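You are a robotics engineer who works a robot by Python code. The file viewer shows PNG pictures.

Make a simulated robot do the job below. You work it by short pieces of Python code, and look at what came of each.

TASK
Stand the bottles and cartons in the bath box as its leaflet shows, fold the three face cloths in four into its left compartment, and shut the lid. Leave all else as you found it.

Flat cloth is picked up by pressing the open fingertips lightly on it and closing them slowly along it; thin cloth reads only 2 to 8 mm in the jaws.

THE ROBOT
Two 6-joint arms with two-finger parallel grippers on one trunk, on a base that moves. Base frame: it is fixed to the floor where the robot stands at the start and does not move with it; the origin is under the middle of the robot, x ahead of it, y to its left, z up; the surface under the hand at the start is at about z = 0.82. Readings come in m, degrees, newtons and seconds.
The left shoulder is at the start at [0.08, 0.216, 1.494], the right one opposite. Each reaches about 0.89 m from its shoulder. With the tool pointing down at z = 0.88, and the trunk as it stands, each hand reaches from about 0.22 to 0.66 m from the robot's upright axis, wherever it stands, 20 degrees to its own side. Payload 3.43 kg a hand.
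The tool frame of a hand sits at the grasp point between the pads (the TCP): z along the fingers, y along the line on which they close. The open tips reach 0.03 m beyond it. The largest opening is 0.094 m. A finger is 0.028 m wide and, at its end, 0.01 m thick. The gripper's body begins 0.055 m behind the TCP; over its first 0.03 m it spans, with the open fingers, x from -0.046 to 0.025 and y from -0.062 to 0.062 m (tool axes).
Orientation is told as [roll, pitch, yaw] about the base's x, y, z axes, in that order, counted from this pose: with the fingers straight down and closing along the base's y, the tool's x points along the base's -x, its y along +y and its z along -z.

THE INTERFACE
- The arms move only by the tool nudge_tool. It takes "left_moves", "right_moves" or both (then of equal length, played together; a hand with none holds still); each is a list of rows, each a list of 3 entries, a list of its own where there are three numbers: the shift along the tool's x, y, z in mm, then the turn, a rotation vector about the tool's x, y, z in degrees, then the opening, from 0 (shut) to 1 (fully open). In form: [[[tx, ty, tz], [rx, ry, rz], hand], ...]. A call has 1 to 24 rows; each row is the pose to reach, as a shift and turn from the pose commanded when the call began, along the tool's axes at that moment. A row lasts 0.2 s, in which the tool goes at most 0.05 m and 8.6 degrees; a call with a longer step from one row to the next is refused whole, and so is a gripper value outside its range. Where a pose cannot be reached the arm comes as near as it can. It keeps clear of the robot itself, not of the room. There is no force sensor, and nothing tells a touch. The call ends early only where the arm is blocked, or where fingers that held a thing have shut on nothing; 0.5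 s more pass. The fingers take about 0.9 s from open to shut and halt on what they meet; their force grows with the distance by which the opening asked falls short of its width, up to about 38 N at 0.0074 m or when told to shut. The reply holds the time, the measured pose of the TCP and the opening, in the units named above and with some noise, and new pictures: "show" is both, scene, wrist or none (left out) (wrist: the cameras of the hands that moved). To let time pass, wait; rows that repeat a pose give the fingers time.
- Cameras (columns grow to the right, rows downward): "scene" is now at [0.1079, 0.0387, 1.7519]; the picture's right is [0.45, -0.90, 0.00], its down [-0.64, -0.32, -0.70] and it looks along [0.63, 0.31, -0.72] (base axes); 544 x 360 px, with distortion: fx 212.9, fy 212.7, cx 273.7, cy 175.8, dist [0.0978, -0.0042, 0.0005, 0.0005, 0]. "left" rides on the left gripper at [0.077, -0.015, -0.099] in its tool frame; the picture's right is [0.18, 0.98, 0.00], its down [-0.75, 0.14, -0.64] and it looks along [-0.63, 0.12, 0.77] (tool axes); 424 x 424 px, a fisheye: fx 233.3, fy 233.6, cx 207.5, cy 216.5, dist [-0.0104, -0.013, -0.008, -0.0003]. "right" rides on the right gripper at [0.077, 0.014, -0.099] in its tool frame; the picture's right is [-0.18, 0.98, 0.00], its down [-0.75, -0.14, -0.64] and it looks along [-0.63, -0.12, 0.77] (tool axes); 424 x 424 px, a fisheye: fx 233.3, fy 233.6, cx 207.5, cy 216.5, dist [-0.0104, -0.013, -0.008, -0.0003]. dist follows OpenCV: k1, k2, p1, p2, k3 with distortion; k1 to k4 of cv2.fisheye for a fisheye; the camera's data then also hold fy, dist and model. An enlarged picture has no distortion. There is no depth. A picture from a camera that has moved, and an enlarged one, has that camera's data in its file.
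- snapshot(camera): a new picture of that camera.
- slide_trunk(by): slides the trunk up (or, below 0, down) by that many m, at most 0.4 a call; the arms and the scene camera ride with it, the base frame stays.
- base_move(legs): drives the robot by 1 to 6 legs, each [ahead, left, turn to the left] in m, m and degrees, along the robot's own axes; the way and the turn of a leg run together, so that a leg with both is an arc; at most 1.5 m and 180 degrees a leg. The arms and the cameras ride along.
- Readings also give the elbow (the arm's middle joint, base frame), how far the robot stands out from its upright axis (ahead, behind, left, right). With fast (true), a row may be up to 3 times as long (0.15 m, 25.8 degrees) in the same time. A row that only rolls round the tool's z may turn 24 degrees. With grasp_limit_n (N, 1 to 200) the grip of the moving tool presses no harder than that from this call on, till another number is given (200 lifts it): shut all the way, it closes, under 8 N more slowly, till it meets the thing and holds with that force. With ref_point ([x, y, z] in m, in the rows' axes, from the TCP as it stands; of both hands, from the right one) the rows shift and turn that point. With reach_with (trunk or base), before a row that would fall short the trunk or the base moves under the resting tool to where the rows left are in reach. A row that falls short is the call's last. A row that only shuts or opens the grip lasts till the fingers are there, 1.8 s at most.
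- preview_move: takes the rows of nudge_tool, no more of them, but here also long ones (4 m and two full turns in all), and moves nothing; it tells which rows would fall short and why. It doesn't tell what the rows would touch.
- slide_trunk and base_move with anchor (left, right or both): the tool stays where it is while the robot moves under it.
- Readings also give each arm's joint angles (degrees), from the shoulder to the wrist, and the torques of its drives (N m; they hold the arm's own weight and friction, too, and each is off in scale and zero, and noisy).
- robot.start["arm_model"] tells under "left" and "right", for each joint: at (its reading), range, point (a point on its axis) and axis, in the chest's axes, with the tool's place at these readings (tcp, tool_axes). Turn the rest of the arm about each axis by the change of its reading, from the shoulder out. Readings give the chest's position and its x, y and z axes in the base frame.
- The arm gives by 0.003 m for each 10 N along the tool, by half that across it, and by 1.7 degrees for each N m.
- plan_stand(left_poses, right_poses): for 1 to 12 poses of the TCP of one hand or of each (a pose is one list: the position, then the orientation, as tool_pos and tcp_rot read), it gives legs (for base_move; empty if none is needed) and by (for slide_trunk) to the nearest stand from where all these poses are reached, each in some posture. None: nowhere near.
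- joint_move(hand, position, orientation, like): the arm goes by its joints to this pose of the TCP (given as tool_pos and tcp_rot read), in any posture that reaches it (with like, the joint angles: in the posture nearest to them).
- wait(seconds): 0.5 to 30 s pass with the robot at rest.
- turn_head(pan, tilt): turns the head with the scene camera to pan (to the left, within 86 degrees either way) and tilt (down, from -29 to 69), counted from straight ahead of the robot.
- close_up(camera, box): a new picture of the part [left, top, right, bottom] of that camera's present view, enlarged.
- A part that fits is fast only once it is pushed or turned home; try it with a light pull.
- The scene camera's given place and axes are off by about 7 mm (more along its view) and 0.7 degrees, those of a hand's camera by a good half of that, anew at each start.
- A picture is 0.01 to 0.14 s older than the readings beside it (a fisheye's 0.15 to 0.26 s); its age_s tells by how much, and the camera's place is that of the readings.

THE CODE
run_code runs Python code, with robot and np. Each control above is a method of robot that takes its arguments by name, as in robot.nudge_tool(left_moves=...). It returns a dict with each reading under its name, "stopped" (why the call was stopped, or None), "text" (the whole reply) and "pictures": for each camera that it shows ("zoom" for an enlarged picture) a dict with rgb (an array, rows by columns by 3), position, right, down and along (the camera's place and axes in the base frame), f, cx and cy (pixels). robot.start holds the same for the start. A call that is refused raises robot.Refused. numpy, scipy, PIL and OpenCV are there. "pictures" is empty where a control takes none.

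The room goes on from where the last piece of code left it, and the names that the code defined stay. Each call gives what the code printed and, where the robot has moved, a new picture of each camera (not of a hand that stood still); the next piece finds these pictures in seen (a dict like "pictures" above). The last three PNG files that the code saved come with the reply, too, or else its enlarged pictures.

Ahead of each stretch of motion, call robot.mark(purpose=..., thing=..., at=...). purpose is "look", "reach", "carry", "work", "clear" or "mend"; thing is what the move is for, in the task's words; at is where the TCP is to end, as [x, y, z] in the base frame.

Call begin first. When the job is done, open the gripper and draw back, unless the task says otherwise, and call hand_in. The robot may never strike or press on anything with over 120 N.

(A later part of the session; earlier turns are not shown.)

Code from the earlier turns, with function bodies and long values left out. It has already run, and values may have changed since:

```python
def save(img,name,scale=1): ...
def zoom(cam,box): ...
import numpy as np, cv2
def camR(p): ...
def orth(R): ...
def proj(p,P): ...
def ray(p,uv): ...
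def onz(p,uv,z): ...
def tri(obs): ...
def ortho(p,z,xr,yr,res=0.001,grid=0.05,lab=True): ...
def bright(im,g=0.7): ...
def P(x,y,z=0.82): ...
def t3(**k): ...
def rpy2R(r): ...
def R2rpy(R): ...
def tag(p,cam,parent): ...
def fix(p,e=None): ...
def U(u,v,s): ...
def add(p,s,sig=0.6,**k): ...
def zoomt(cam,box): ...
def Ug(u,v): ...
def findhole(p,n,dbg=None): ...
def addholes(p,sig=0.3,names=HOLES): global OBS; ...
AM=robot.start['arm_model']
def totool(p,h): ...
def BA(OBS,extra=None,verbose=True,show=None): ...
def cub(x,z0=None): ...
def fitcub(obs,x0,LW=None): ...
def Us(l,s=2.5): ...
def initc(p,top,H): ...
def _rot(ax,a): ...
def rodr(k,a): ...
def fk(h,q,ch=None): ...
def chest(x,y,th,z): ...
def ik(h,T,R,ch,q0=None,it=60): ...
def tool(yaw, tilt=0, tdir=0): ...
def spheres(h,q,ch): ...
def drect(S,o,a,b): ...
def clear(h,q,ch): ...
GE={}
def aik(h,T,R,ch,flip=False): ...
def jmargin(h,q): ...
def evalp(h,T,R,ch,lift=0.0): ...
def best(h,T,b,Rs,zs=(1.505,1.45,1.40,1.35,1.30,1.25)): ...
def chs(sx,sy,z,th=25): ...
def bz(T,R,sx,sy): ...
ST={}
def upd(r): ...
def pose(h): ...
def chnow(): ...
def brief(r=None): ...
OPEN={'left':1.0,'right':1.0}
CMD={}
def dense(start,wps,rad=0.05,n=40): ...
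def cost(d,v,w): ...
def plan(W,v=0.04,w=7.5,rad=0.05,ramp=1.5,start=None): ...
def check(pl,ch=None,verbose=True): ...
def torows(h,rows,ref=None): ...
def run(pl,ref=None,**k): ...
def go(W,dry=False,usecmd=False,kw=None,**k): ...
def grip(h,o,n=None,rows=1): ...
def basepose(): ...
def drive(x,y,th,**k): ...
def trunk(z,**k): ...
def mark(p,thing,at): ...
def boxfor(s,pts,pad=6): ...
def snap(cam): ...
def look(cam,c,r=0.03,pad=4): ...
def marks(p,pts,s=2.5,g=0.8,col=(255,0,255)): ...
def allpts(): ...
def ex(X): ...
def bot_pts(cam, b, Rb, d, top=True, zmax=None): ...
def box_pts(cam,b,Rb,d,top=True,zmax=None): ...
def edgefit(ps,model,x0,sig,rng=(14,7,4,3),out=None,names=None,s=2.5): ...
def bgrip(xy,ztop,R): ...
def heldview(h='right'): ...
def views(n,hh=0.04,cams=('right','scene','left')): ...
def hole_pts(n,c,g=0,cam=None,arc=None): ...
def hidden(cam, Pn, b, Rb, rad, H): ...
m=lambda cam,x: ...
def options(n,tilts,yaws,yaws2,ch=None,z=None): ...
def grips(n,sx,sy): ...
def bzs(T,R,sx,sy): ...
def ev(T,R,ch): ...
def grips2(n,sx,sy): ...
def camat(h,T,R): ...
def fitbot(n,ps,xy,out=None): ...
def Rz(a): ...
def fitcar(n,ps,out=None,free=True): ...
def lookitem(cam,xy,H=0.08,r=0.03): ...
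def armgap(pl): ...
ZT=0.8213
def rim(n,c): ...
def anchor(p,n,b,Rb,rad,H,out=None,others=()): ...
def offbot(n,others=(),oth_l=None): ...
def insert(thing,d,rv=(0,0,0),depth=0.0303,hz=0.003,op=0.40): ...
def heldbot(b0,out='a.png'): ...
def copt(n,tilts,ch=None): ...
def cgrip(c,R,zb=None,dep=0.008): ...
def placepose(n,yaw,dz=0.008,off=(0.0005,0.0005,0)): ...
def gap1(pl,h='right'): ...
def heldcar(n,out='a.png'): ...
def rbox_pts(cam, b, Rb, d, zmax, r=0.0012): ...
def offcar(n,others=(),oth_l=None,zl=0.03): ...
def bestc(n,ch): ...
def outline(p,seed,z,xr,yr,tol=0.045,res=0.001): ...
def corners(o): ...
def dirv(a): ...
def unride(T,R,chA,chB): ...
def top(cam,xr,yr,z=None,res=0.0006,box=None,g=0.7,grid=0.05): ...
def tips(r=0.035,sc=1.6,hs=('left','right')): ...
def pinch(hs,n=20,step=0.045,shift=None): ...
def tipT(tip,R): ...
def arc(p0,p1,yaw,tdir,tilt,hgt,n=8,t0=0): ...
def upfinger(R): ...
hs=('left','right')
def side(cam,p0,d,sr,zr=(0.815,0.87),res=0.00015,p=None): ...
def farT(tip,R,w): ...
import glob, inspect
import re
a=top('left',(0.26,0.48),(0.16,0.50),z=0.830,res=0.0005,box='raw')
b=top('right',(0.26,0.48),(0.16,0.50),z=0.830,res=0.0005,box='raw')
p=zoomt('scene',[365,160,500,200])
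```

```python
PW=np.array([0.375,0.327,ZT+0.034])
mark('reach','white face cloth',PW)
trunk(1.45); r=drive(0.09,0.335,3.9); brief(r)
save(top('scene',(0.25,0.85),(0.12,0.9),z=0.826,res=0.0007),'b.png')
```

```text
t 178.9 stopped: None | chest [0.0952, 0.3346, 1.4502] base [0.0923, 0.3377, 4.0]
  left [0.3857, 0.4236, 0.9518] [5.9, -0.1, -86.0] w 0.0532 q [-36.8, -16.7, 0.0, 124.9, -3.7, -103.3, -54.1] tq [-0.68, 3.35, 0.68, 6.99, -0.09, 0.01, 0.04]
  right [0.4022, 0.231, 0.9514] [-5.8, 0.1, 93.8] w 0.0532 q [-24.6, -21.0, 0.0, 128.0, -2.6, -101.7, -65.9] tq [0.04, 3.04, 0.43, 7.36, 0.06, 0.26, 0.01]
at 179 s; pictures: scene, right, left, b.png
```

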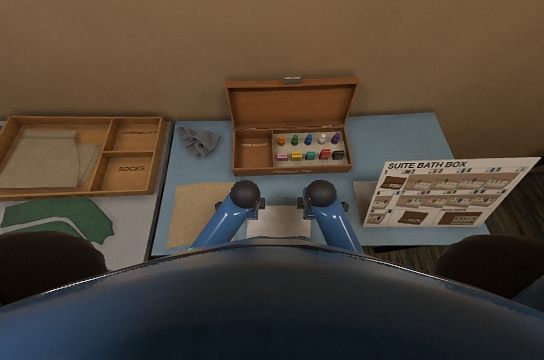

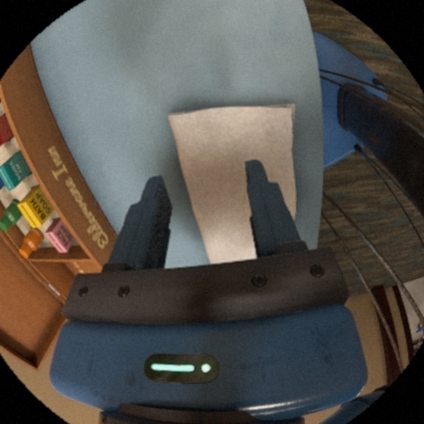

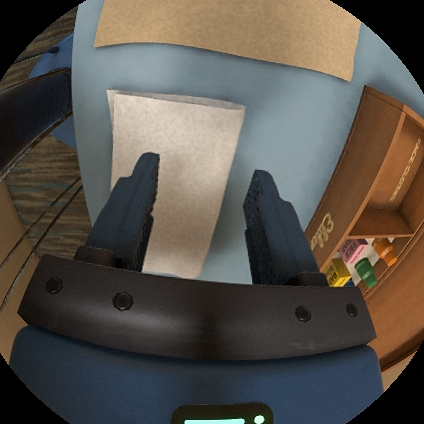

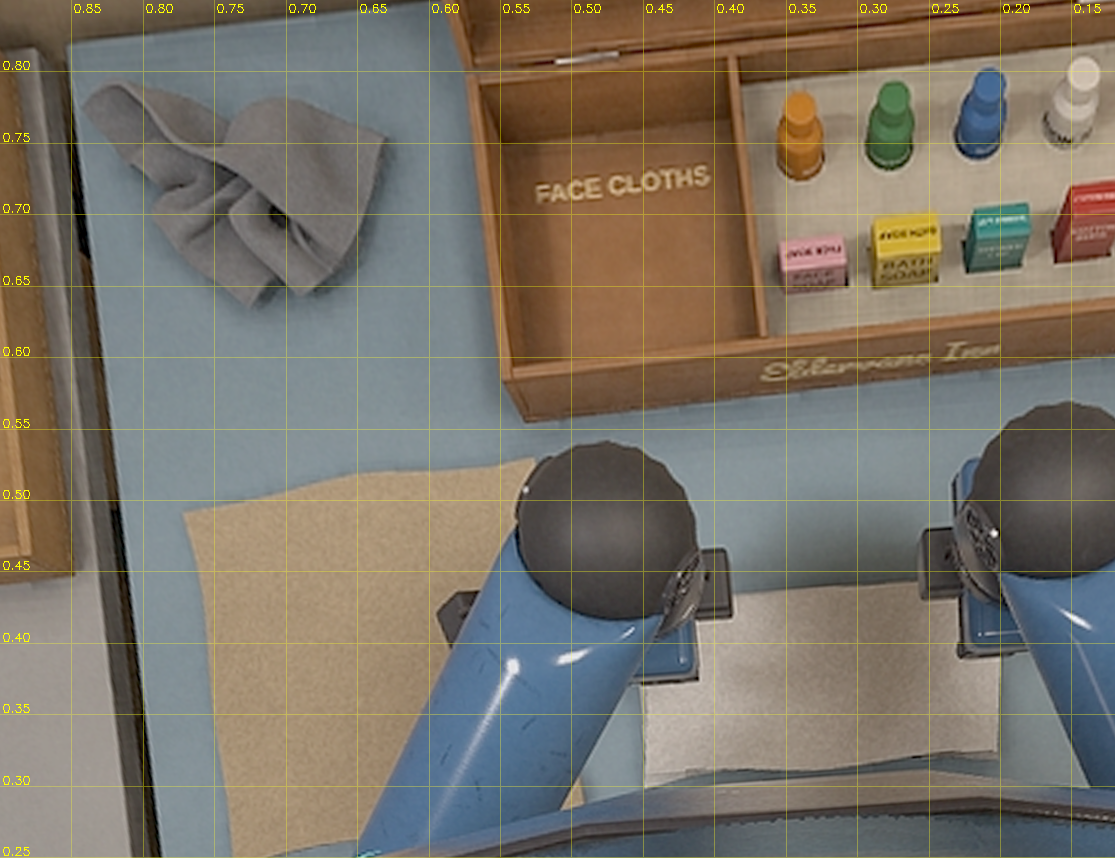

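```python
RW=tool(3); ow=0.058/0.094
Wl=[(PW+[0,0.0,0.035],RW,ow),(PW+[0,0,0.008],RW,ow),(PW,RW,ow)]
Rr=pose('right')[1]; Tr=pose('right')[0]; Te=np.array([0.375,0.135,0.97])
Wr=[(Te,Rr,0.56)]*3
pl=go({'left':Wl,'right':Wr},dry=True,v=[0.04,0.02,0.006],w=8.2,rad=0.02); print(armgap(pl))
for a,b in zip(pl['left'],pl['right']): print(a[0].round(3),b[0].round(3))
```

```text
left rows 16 clear(leaf,lid,wall) [0.26  0.318 0.424] at [15  0  0] jmargin 12@0 min elbow 99 max dq 9 end q [-50.  -7.   0.  99.  -0. -92.  50.]
right rows 16 clear(leaf,lid,wall) [0.12  0.325 0.43 ] at [12  0  0] jmargin 10@12 min elbow 128 max dq 3 end q [   1.  -30.    0.  137.   -0. -101.  -91.]
(np.float64(0.071), 7)
[0.385 0.421 0.95 ] [0.401 0.228 0.952]
[0.385 0.413 0.945] [0.399 0.22  0.953]
[0.384 0.404 0.94 ] [0.397 0.212 0.955]
[0.383 0.396 0.934] [0.394 0.203 0.957]
[0.382 0.387 0.929] [0.392 0.195 0.958]
[0.381 0.379 0.923] [0.39  0.187 0.96 ]
[0.38  0.37  0.918] [0.387 0.178 0.962]
[0.379 0.362 0.913] [0.385 0.17  0.963]
[0.378 0.353 0.907] [0.382 0.161 0.965]
[0.377 0.345 0.902] [0.38  0.153 0.967]
[0.376 0.337 0.896] [0.378 0.146 0.968]
[0.376 0.332 0.89 ] [0.376 0.14  0.969]
[0.375 0.327 0.874] [0.375 0.135 0.97 ]
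[0.375 0.327 0.862] [0.375 0.135 0.97 ]
[0.375 0.327 0.857] [0.375 0.135 0.97 ]
[0.375 0.327 0.855] [0.375 0.135 0.97 ]
at 179 s; pictures: none, as the robot has not moved
```

```python
r=run(pl); brief(r); print(CMD['left'][0])
p=look('left',[[0.31,0.327,0.83],[0.44,0.327,0.83]],0.06); save(np.rot90(bright(p['rgb'],.8),2),'a.png',2.2)
```

```text
t 182.3 stopped: None | chest [0.0908, 0.3353, 1.4503] base [0.0922, 0.3377, 4.0]
  left [0.3723, 0.327, 0.8574] [0.1, -0.1, 3.0] w 0.0563 q [-50.6, -6.4, 0.0, 98.8, -0.2, -92.4, 49.7] tq [-0.32, 6.55, 0.72, 5.99, 0.05, 0.09, -0.01]
  right [0.3721, 0.1356, 0.9706] [-6.0, 0.1, 93.8] w 0.0532 q [0.8, -30.0, 0.0, 136.8, -0.1, -100.9, -90.7] tq [-0.35, 1.05, 0.64, 7.25, 0.09, 0.35, 0.05]
[0.375  0.327  0.8553]
at 182 s; pictures: scene, right, left, a.png
```

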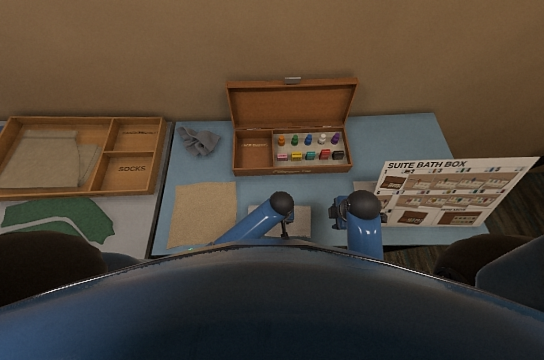

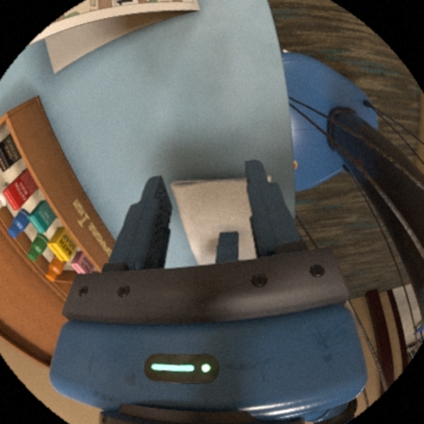

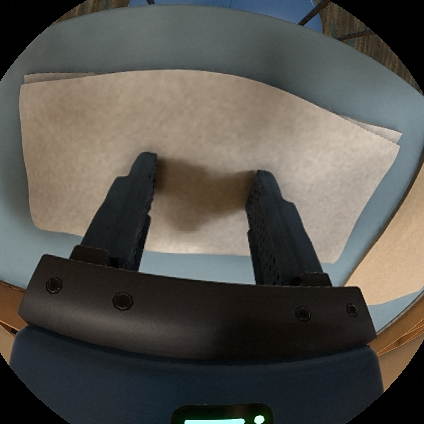

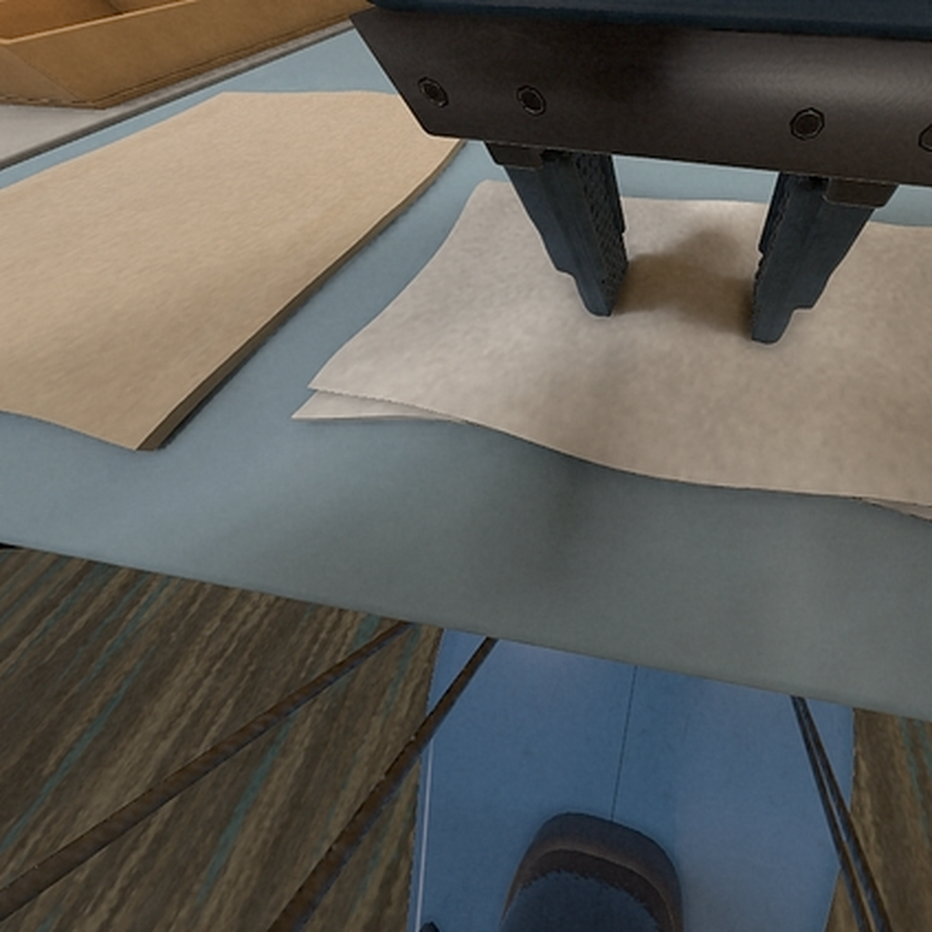

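```python
A0=top('left',(0.28,0.47),(0.18,0.48),z=0.830,res=0.0005,box='raw')
mark('work','white face cloth',PW)
r=pinch(['left'],n=20,step=0.06); brief(r)
A1=top('left',(0.28,0.47),(0.18,0.48),z=0.830,res=0.0005,box='raw'); save(np.hstack([A0,A1]),'b.png')
p=look('left',[[0.31,0.327,0.83],[0.40,0.327,0.84]],0.04); save(np.rot90(bright(p['rgb'],.8),2),'a.png',2.2)
```

```text
pinch [0.0109] None
t 196.2 stopped: None | chest [0.0908, 0.3353, 1.4503] base [0.0922, 0.3377, 4.0]
  left [0.3734, 0.3271, 0.8585] [-0.2, -0.2, 3.1] w 0.0109 q [-50.4, -6.5, 0.0, 99.1, -0.1, -92.3, 49.6] tq [-1.13, 4.95, 0.29, 4.93, -0.01, 0.22, 0.04]
  right [0.3722, 0.1356, 0.9706] [-6.0, 0.1, 93.8] w 0.0532 q [0.8, -30.0, 0.0, 136.8, -0.1, -100.9, -90.7] tq [-0.6, 0.77, 0.69, 7.39, 0.05, 0.31, -0.02]
at 196 s; pictures: scene, left, b.png, a.png
```

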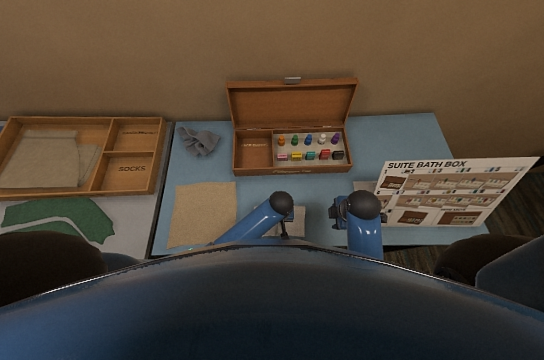

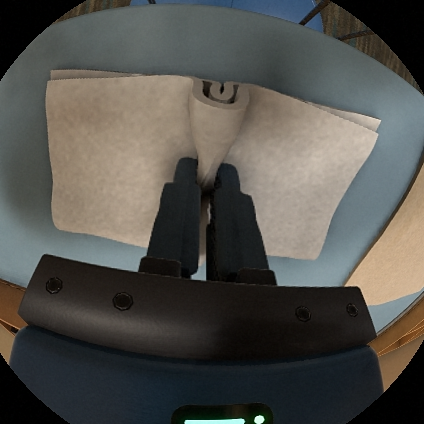

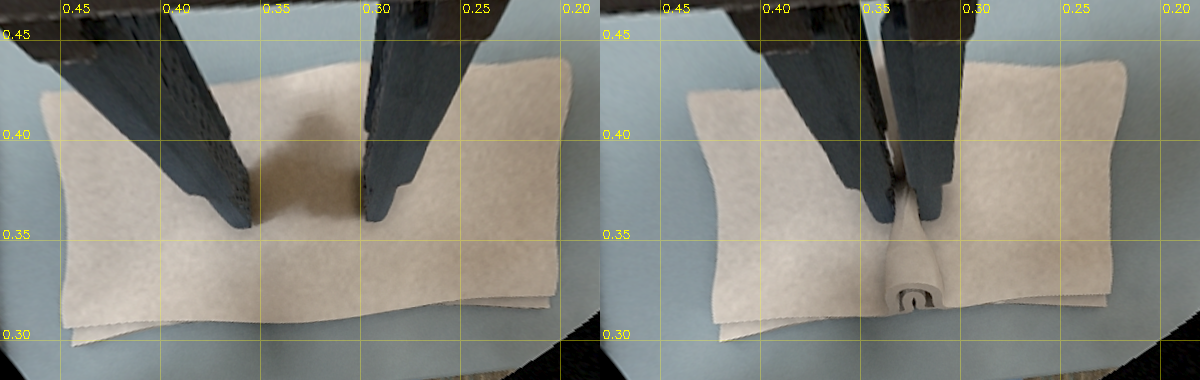

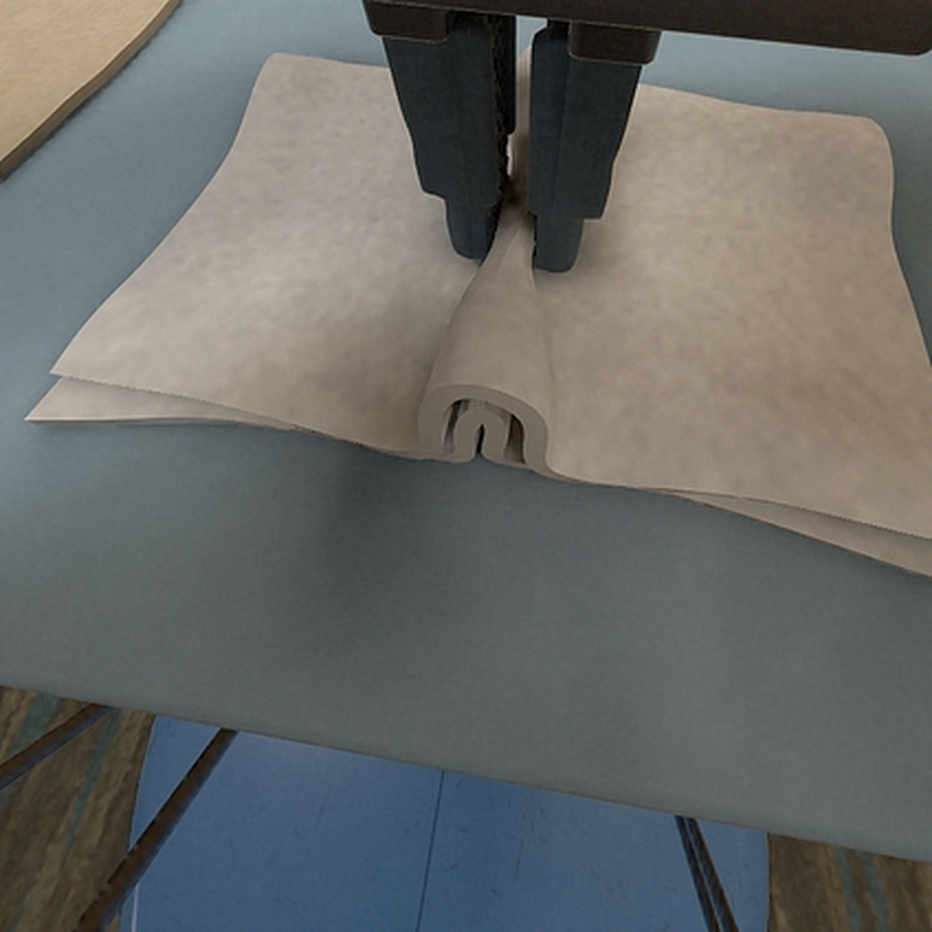

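```python
CC=np.array([0.662,0.456,0]); bx=dirv(6.7); by=dirv(96.7)
def cpt(s,z,t=0): return CC+bx*s+by*t+[0,0,z]
YB=-83.3
W=[(PW+[0,0,0.04],RW,0),(np.array([0.378,0.33,0.962]),tool(3,6,-30),0),(np.array([0.43,0.40,0.982]),tool(-42,8,-10),0),(cpt(-0.16,0.982),tool(YB,8,6.7),0)]
pl=go({'left':W},dry=True,usecmd=True,v=[0.018,0.025,0.035,0.035],w=8,rad=0.03); print(gap1(pl,'left'))
mark('carry','white face cloth',cpt(0.033,0.876))
r=run(pl,ref={'left':CMD['left']}); brief(r)
T,R=pose('left')
p=look('scene',[T+[0,0,-0.13],T],0.08); save(bright(p['rgb'],.8),'a.png',2)
p=look('left',[T+[0,0,-0.13],T+[0,0,-0.03]],0.07); save(np.rot90(bright(p['rgb'],.8),2),'b.png',2)
```

```text
left rows 18 clear(leaf,lid,wall) [0.261 0.212 0.305] at [ 0 17 17] jmargin 7@14 min elbow 99 max dq 10 end q [ -25.   -0.    0.  114.   -4. -107.  -64.]
(np.float64(0.082), 3)
t 200.2 stopped: None | chest [0.0913, 0.335, 1.4502] base [0.0922, 0.3377, 4.0]
  left [0.5011, 0.4374, 0.9832] [8.0, 0.0, -83.1] w 0.0092 q [-25.0, -0.3, 0.0, 115.0, -3.9, -107.5, -63.5] tq [-1.17, 8.45, 0.23, 6.95, -0.15, 0.2, -0.07]
  right [0.3725, 0.1354, 0.9705] [-6.0, 0.1, 93.8] w 0.0532 q [0.8, -30.0, 0.0, 136.8, -0.1, -100.9, -90.7] tq [0.55, 0.41, 0.26, 7.97, 0.15, 0.38, 0.0]
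at 201 s; pictures: scene, left, a.png, b.png
```

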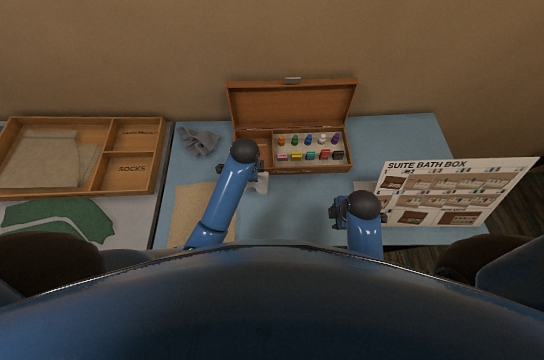

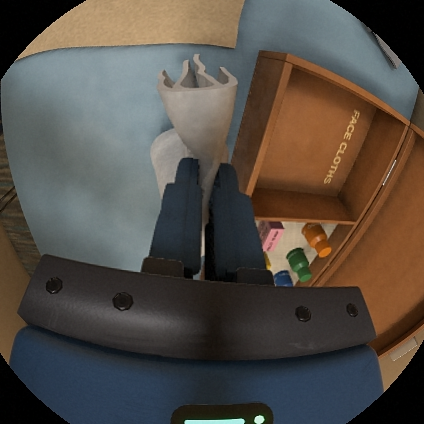

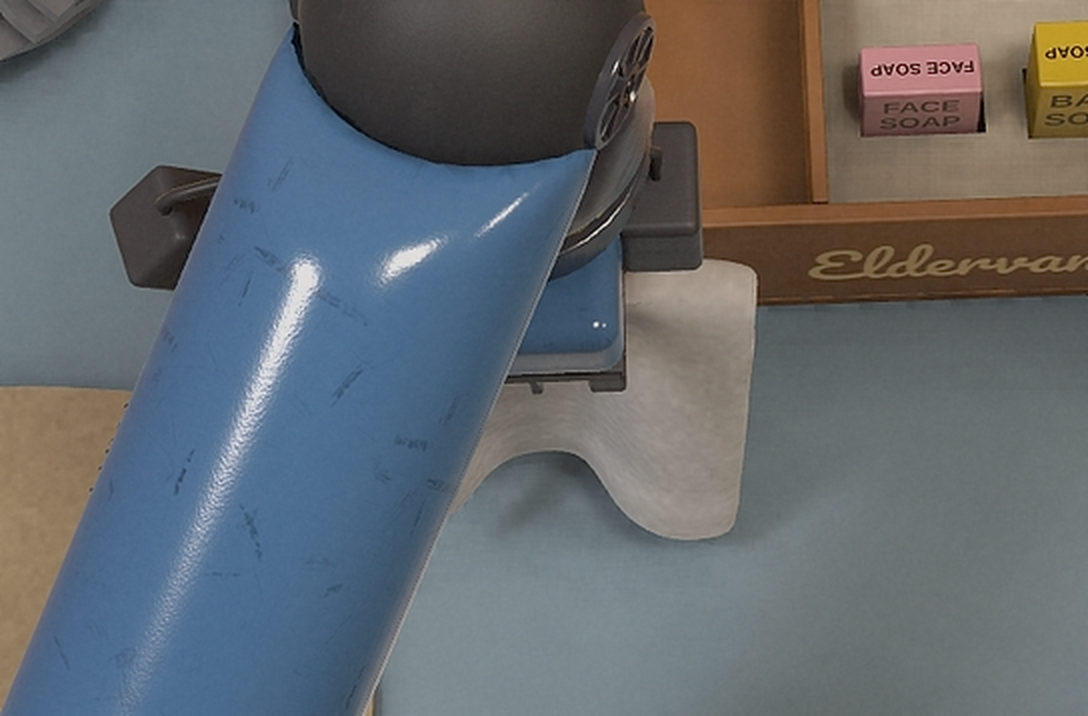

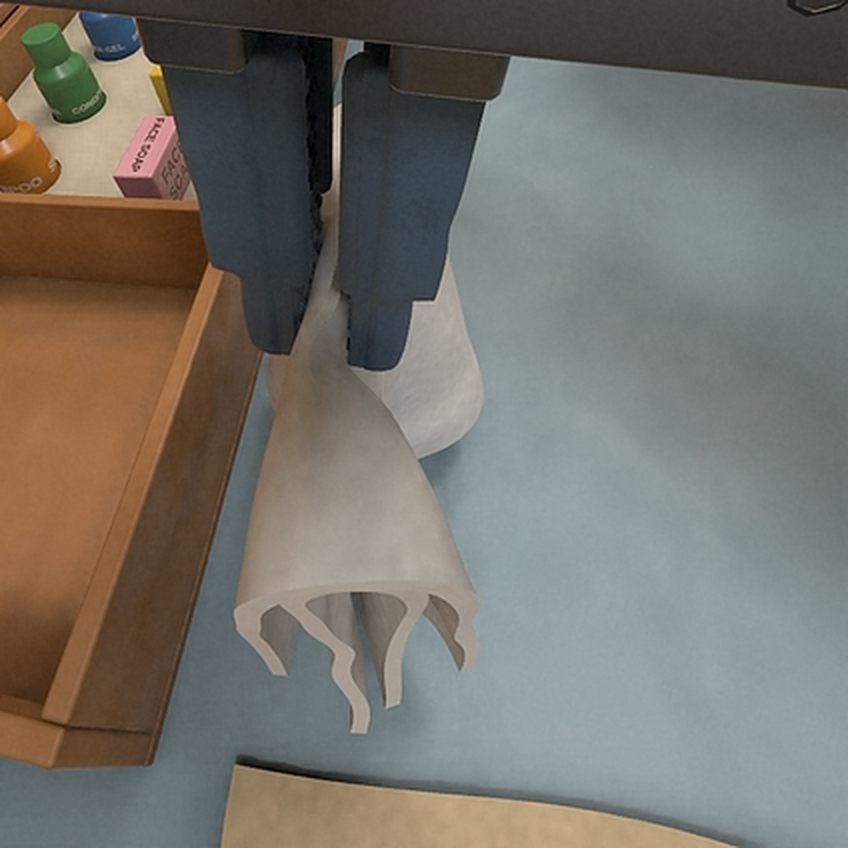

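```python
T,R=pose('left')
pts=[cpt(-0.16,z,t) for z in(0.85,0.87,0.89,0.91,0.93,0.95) for t in(-0.08,-0.06,0,0.06,0.08)]
ps=look('scene',[T+[0,0,-0.13],T],0.09); save(marks(ps,pts,2),'a.png')
pl_=look('left',[T+[0,0,-0.13],T+[0,0,-0.03]],0.08); save(marks(pl_,pts,2),'b.png')
s=snap('right'); print(proj(fix(s),np.array(pts))[[0,2,4,25,29]]); save(bright(s['rgb'],.8),'c.png',2)
```

```text
[[150.8127 269.1978]
 [167.3939 293.4295]
 [180.5768 311.6902]
 [134.5416 320.733 ]
 [172.3694 353.0255]]
at 201 s; pictures: a.png, b.png, c.png
```

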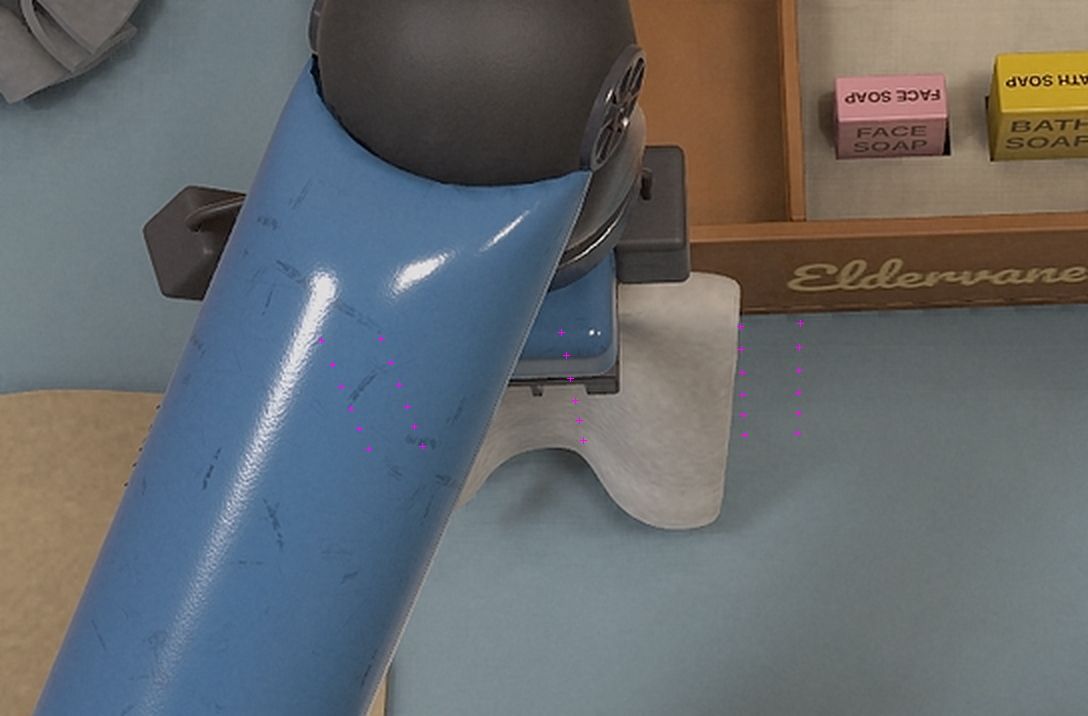

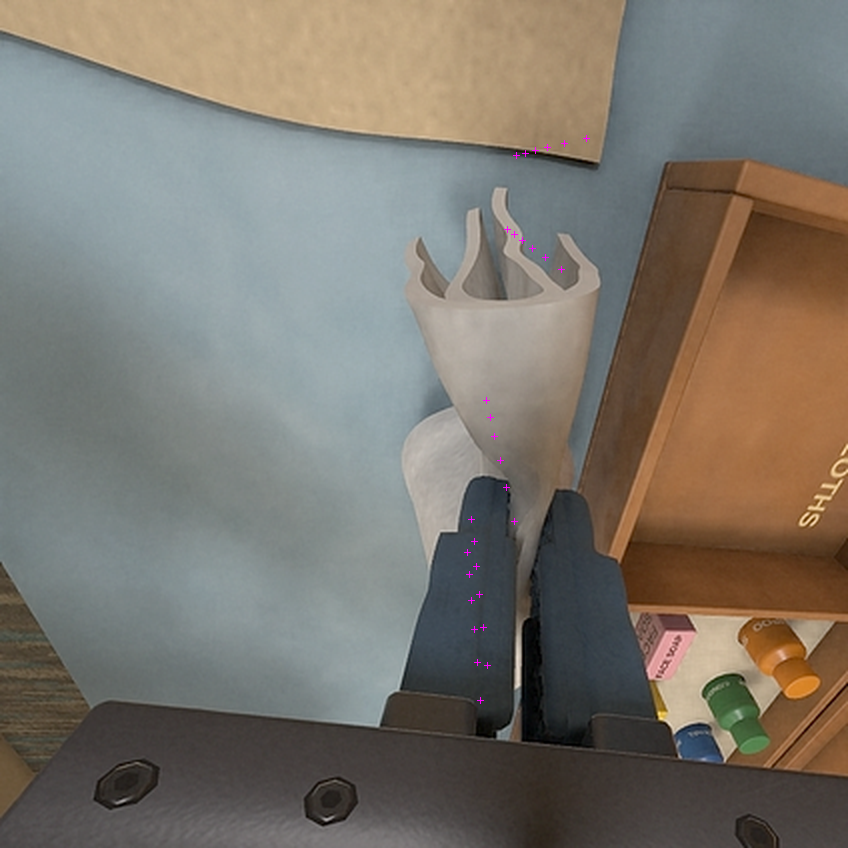

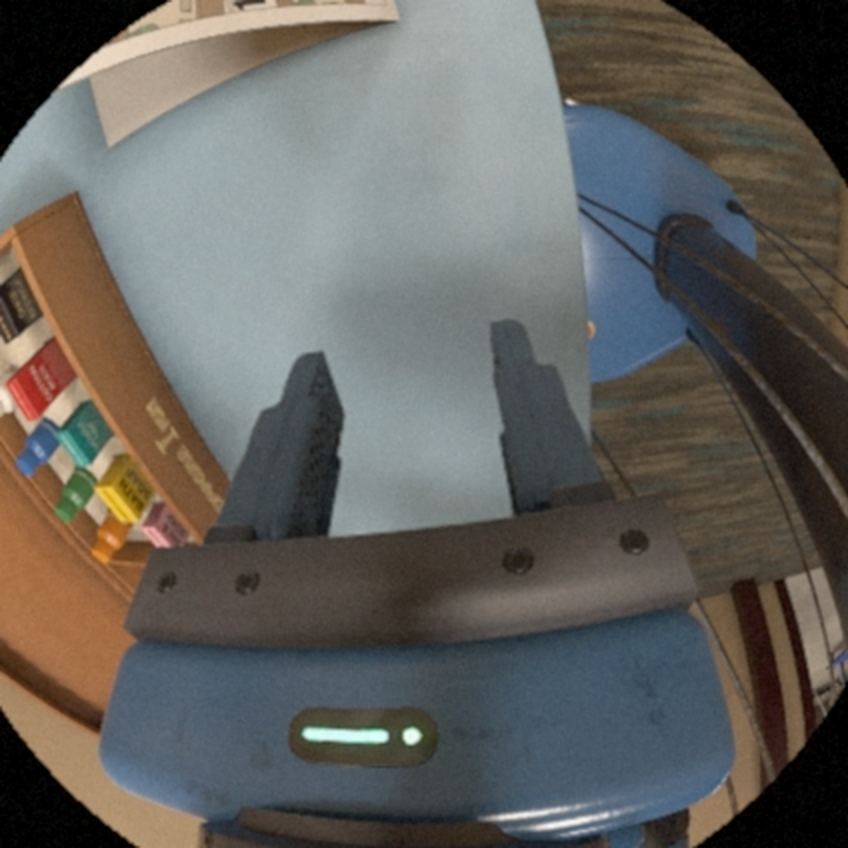

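```python
def cw(s,z,tl,o=0,t=0):
    R=tool(YB,tl,6.7); return (tipT(cpt(s,z,t),R),R,o)
W=[cw(-0.128,0.928,5),cw(-0.09,0.912,0),cw(-0.04,0.897,-5),cw(0.0,0.866,-8),cw(0.033,0.850,-8)]
pl=go({'left':W},dry=True,usecmd=True,v=[0.02,0.02,0.02,0.018,0.014],w=8,rad=0.02)
r=run(pl,ref={'left':CMD['left']}); brief(r)
T,R=pose('left')
p=look('left',[cpt(-0.08,0.83),cpt(0.06,0.83)],0.07); save(np.rot90(bright(p['rgb'],.8),2),'b.png',2)
p=look('scene',[cpt(0,0.85)],0.12); save(bright(p['rgb'],.8),'a.png',2)
```

```text
left rows 14 clear(leaf,lid,wall) [-1. -1. -1.] at [13 13 13] jmargin -99@13 min elbow 0 max dq 14 end q None
t 204.2 stopped: None | chest [0.0918, 0.3349, 1.4502] base [0.0922, 0.3377, 4.0]
  left [0.6967, 0.46, 0.8811] [-7.6, 0.3, -83.2] w 0.0092 q [-13.3, 46.7, 0.0, 23.1, 1.9, -77.2, -74.4] tq [-0.62, 20.86, 0.38, 6.45, -0.09, -0.29, 0.02]
  right [0.3728, 0.1353, 0.9703] [-5.9, 0.1, 93.8] w 0.0532 q [0.8, -30.0, 0.0, 136.8, -0.1, -100.9, -90.7] tq [-0.23, 1.05, 0.4, 7.73, 0.1, 0.23, -0.07]
at 204 s; pictures: scene, left, b.png, a.png
```

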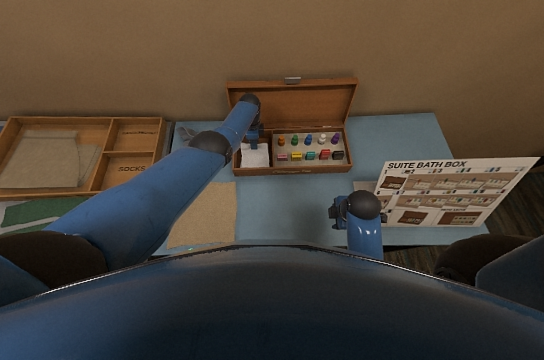

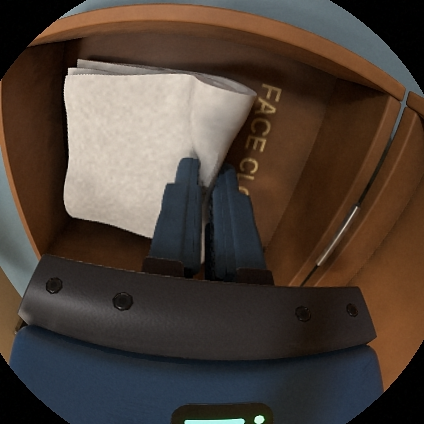

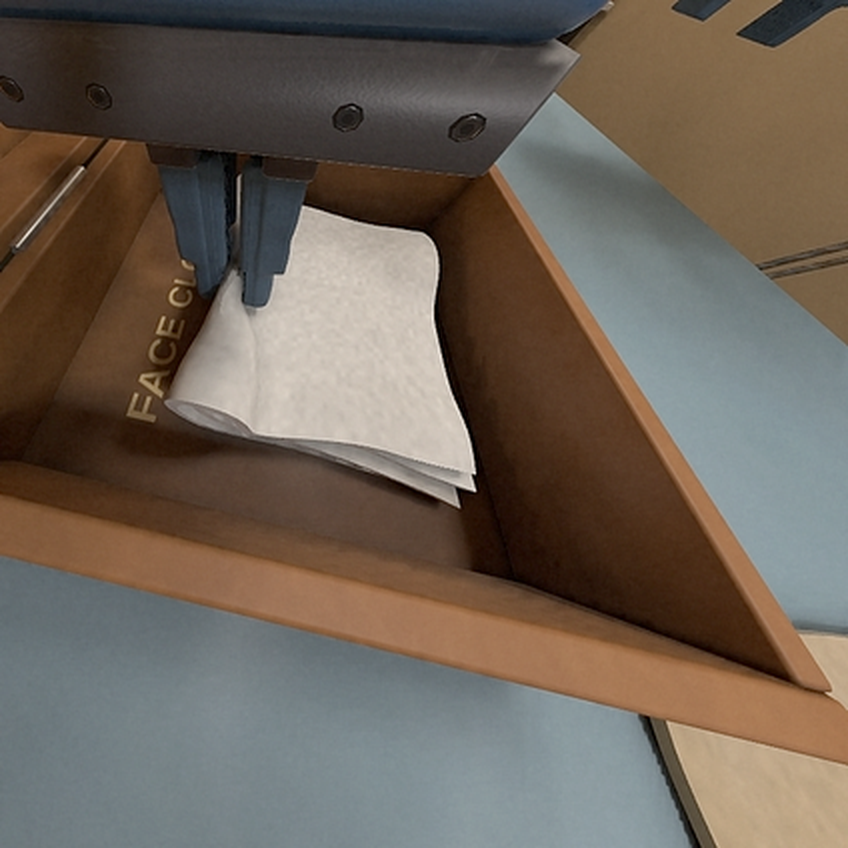

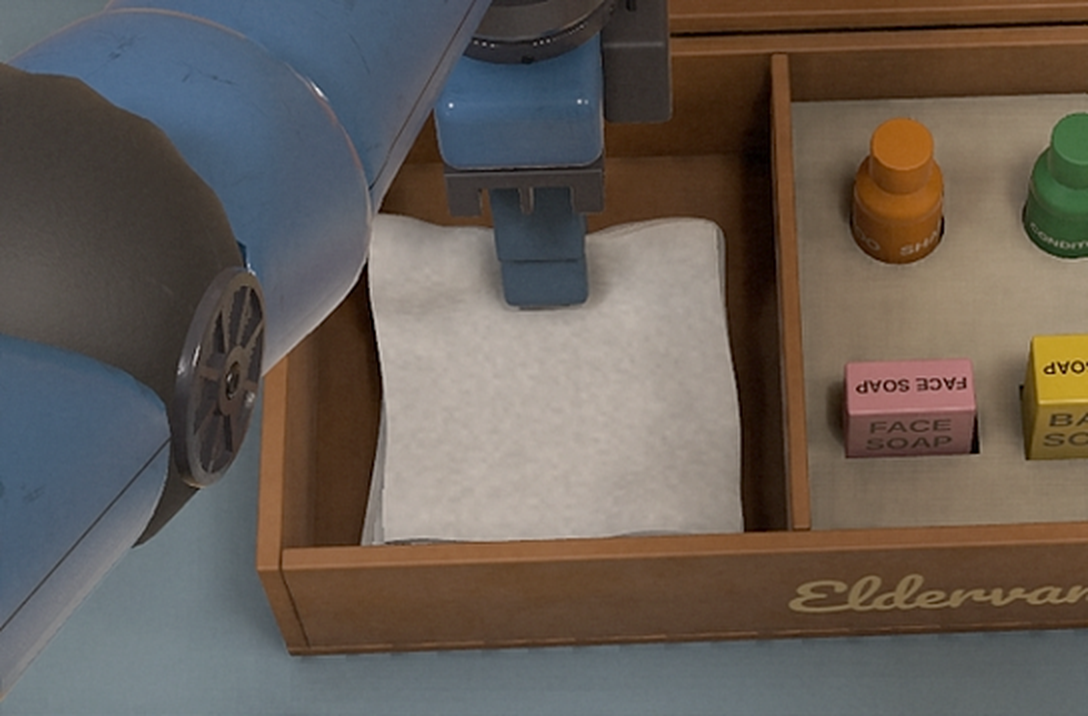

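```python
CMD['left']=pose('left')
W=[cw(0.040,0.851,-1,0.036/0.094),cw(0.048,0.876,2,0.040/0.094),cw(0.035,0.925,8,0.045/0.094),(np.array([0.56,0.56,0.965]),tool(YB,10,6.7),0.045/0.094)]
pl=go({'left':W},dry=True,usecmd=True,v=[0.004,0.012,0.03,0.04],w=5,rad=0.02)
assert check(pl,verbose=False)
mark('clear','white face cloth',W[-1][0])
r=run(pl,ref={'left':CMD['left']}); brief(r)
p=look('scene',[cpt(0,0.85)],0.12); save(bright(p['rgb'],.8),'a.png',2)
save(top('left',(0.2,0.56),(0.46,0.82),z=0.825,res=0.0005,box='raw'),'b.png')
```

```text
left rows 12 clear(leaf,lid,wall) [ 0.407 -0.007  0.098] at [6 4 0] jmargin 15@11 min elbow 27 max dq 12 end q [  -4.    3.    0.  107.   -1. -100.  -84.]
t 206.9 stopped: None | chest [0.0911, 0.3354, 1.4502] base [0.0922, 0.3377, 4.0]
  left [0.5603, 0.5612, 0.9659] [9.5, -0.4, -83.4] w 0.0459 q [-3.5, 3.7, 0.0, 107.0, -0.6, -101.1, -84.0] tq [-1.32, 10.57, 0.25, 7.0, -0.11, 0.11, 0.05]
  right [0.3723, 0.1356, 0.9705] [-6.0, 0.1, 93.8] w 0.0532 q [0.8, -30.0, 0.0, 136.8, -0.1, -100.9, -90.7] tq [0.07, 0.06, 0.14, 7.69, 0.04, 0.35, -0.01]
at 207 s; pictures: scene, left, a.png, b.png
```

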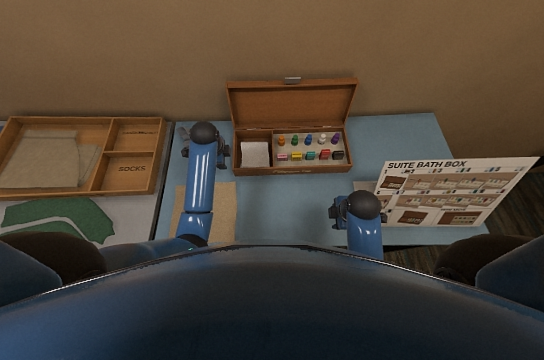

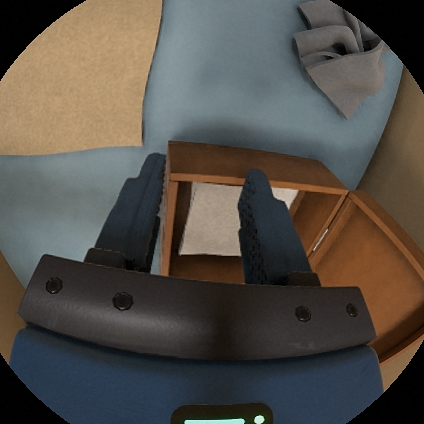

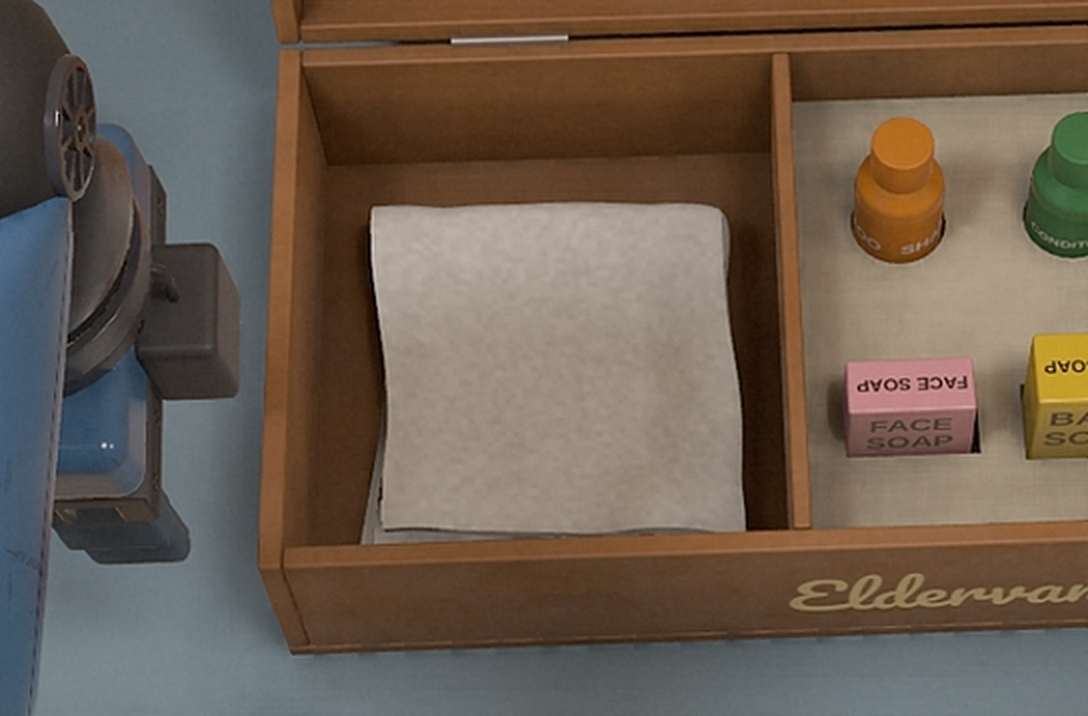

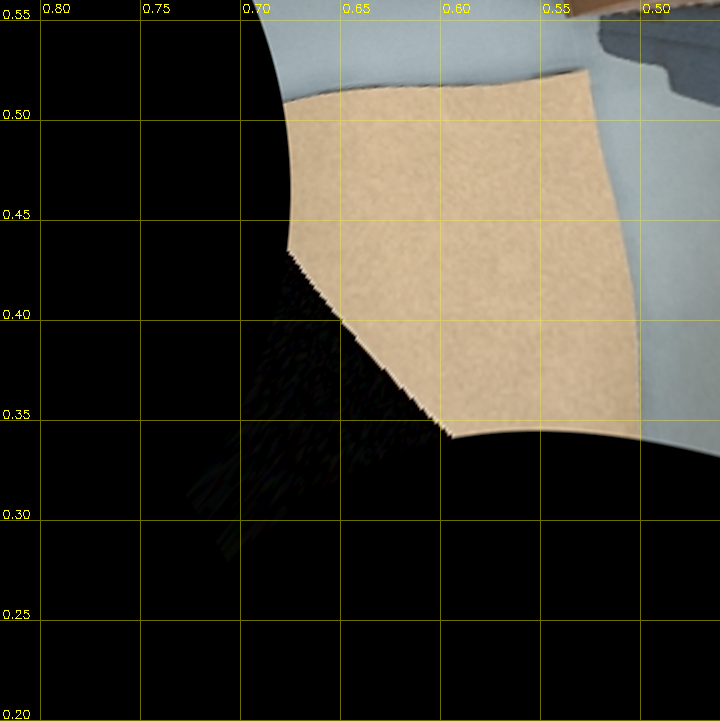

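```python
G3=look('left',[[0.65,0.68,0.83],[0.78,0.8,0.83],[0.75,0.63,0.83]],0.03); save(bright(G3['rgb'],.7),'a.png',2.2)
G4=look('scene',[[0.71,0.73,0.83]],0.11); save(bright(G4['rgb'],.7),'b.png',2.2)
aB=7.3; PB={'left':np.array([0.375,0.720,ZT+0.0305]),'right':np.array([0.3985,0.541,ZT+0.0305])}
RB={'left':tool(aB-90),'right':tool(aB+90)}; ob=0.046/0.094
pv=robot.preview_move(**{h+'_moves':torows(h,[(PB[h]+[0,0,0.04],RB[h],ob),(PB[h],RB[h],ob),(PB[h]+[0,0,0.05],RB[h],ob)]) for h in hs}); print(pv['text'])
for h in hs: print(h,aik(h,PB[h],RB[h],chnow()).round(0))
```

```text
right hand would fall short: row 1, 2, 3 (row 1: the arm would meet the robot's body; short by 0.042 m and 1.0 degrees; no clear posture reaches the last pose from here; it does with the base 0.0 m ahead and 0.1 to the left; it does with the tool turned by [18.0, 24.0, 0.0] degrees about the base axes; with reach_with the robot looks for a place from which the rows are in reach)
left [  33.  -13.    0.  104.    0.  -91. -120.]
right [-59.  19.   0.  66.  -0. -85. -34.]
at 207 s; pictures: scene, a.png, b.png
```

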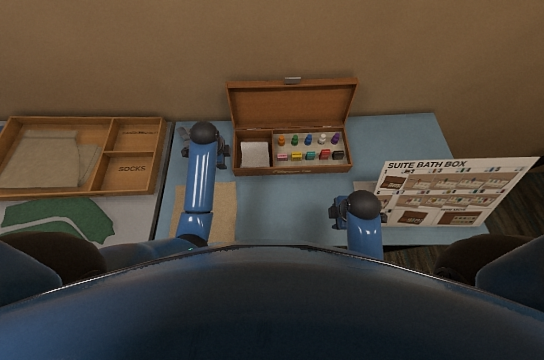

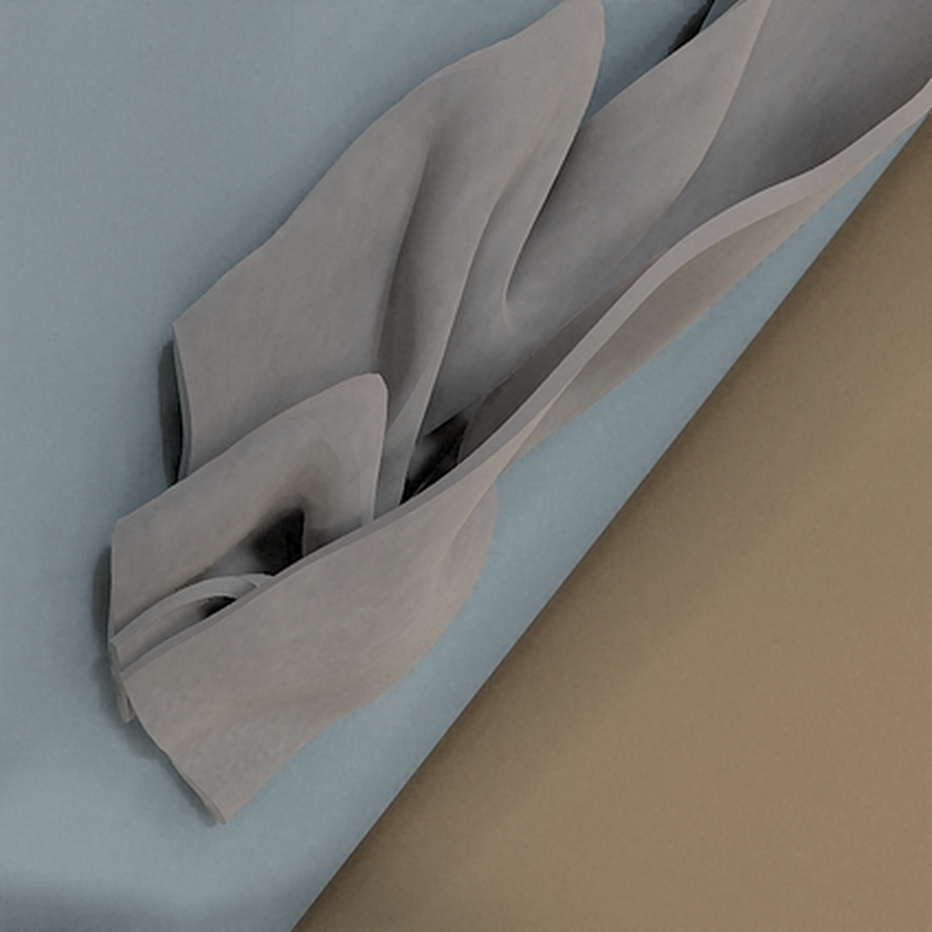

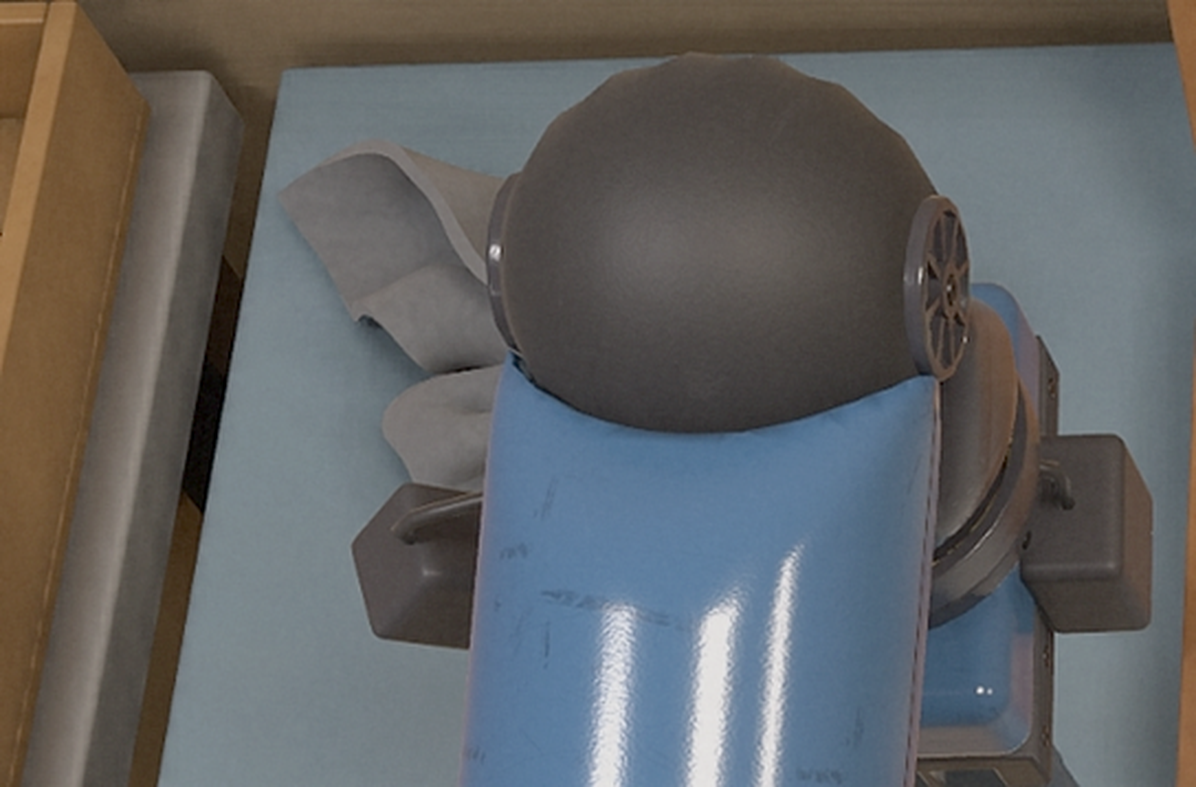

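```python
def pvw(poses,ch):
    # poses: {hand:[(T,R)]}; self-collision preview for another stand
    c0=chnow(); out=[]
    for h in poses:
        for i,(T,R) in enumerate(poses[h]):
            T2,R2=unride(np.asarray(T,float),R,c0,ch); q=aik(h,np.asarray(T,float),R,ch)
            t=robot.preview_move(**{h+'_moves':torows(h,[(T2,R2,OPEN[h])])})['text']
            out.append('%s%d:%s%s'%(h[0],i,'X' if q is None else '%d/%d'%(jmargin(h,q),q[3]),('!'+re.sub(r'.*?\(row 1: (.*?m) .*',r'\1',t)[:60]) if 'short' in t else ''))
    return ' '.join(out)
yc=0.46
def two(s,z,tl,yc=0.46,half=0.09):
    c=np.array([0.40,yc,z])+dirv(aB)*(s-0.40); return {h:(tipT(c+dirv(aB+90)*sg*half,tool(aB-90*sg,tl,aB)),tool(aB-90*sg,tl,aB)) for h,sg in(('left',1),('right',-1))}
PS={h:[(PB[h],RB[h]),two(0.31,0.933,8)[h],two(0.50,0.836,-15)[h]] for h in hs}
def cwr(s,z,tl,o=0,t=0):
    R=tool(96.7,tl,6.7); return (tipT(cpt(s,z,t),R),R,o)
PS['right']+=[(np.array([0.46,0.467,0.856]),tool(7.3)),(np.array([0.46,0.467,0.965]),tool(7.3,6,30)),cwr(-0.16,0.952,8)[:2],cwr(0.033,0.868,-8)[:2],cwr(0.048,0.89,2)[:2]]
for st in[(0.08,0.42,15),(0.06,0.44,15),(0.07,0.42,20),(0.05,0.45,20)]:
    print(st,pvw(PS,chest(*st,1.45)))
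```

```text
(0.08, 0.42, 15) l0:23/102 l1:13/131 l2:13/71 r0:24/90 r1:9/137 r2:9/85 r3:22/94 r4:9/115 r5:7/116 r6:27/40 r7:26/58
(0.06, 0.44, 15) l0:23/100 l1:11/128 l2:15/64 r0:23/91 r1:9/137 r2:9/83 r3:22/94 r4:9/115 r5:7/115 r6:30/33 r7:28/54
(0.07, 0.42, 20) l0:23/98 l1:12/128 l2:15/62 r0:23/92 r1:8/138 r2:8/87 r3:22/96 r4:9/117 r5:7/118 r6:24/46 r7:25/62
(0.05, 0.45, 20) l0:23/95 l1:10/124 l2:19/54 r0:23/94 r1:7/139 r2:8/85 r3:22/97 r4:9/118 r5:7/118 r6:26/42 r7:26/59
at 207 s; pictures: scene
```

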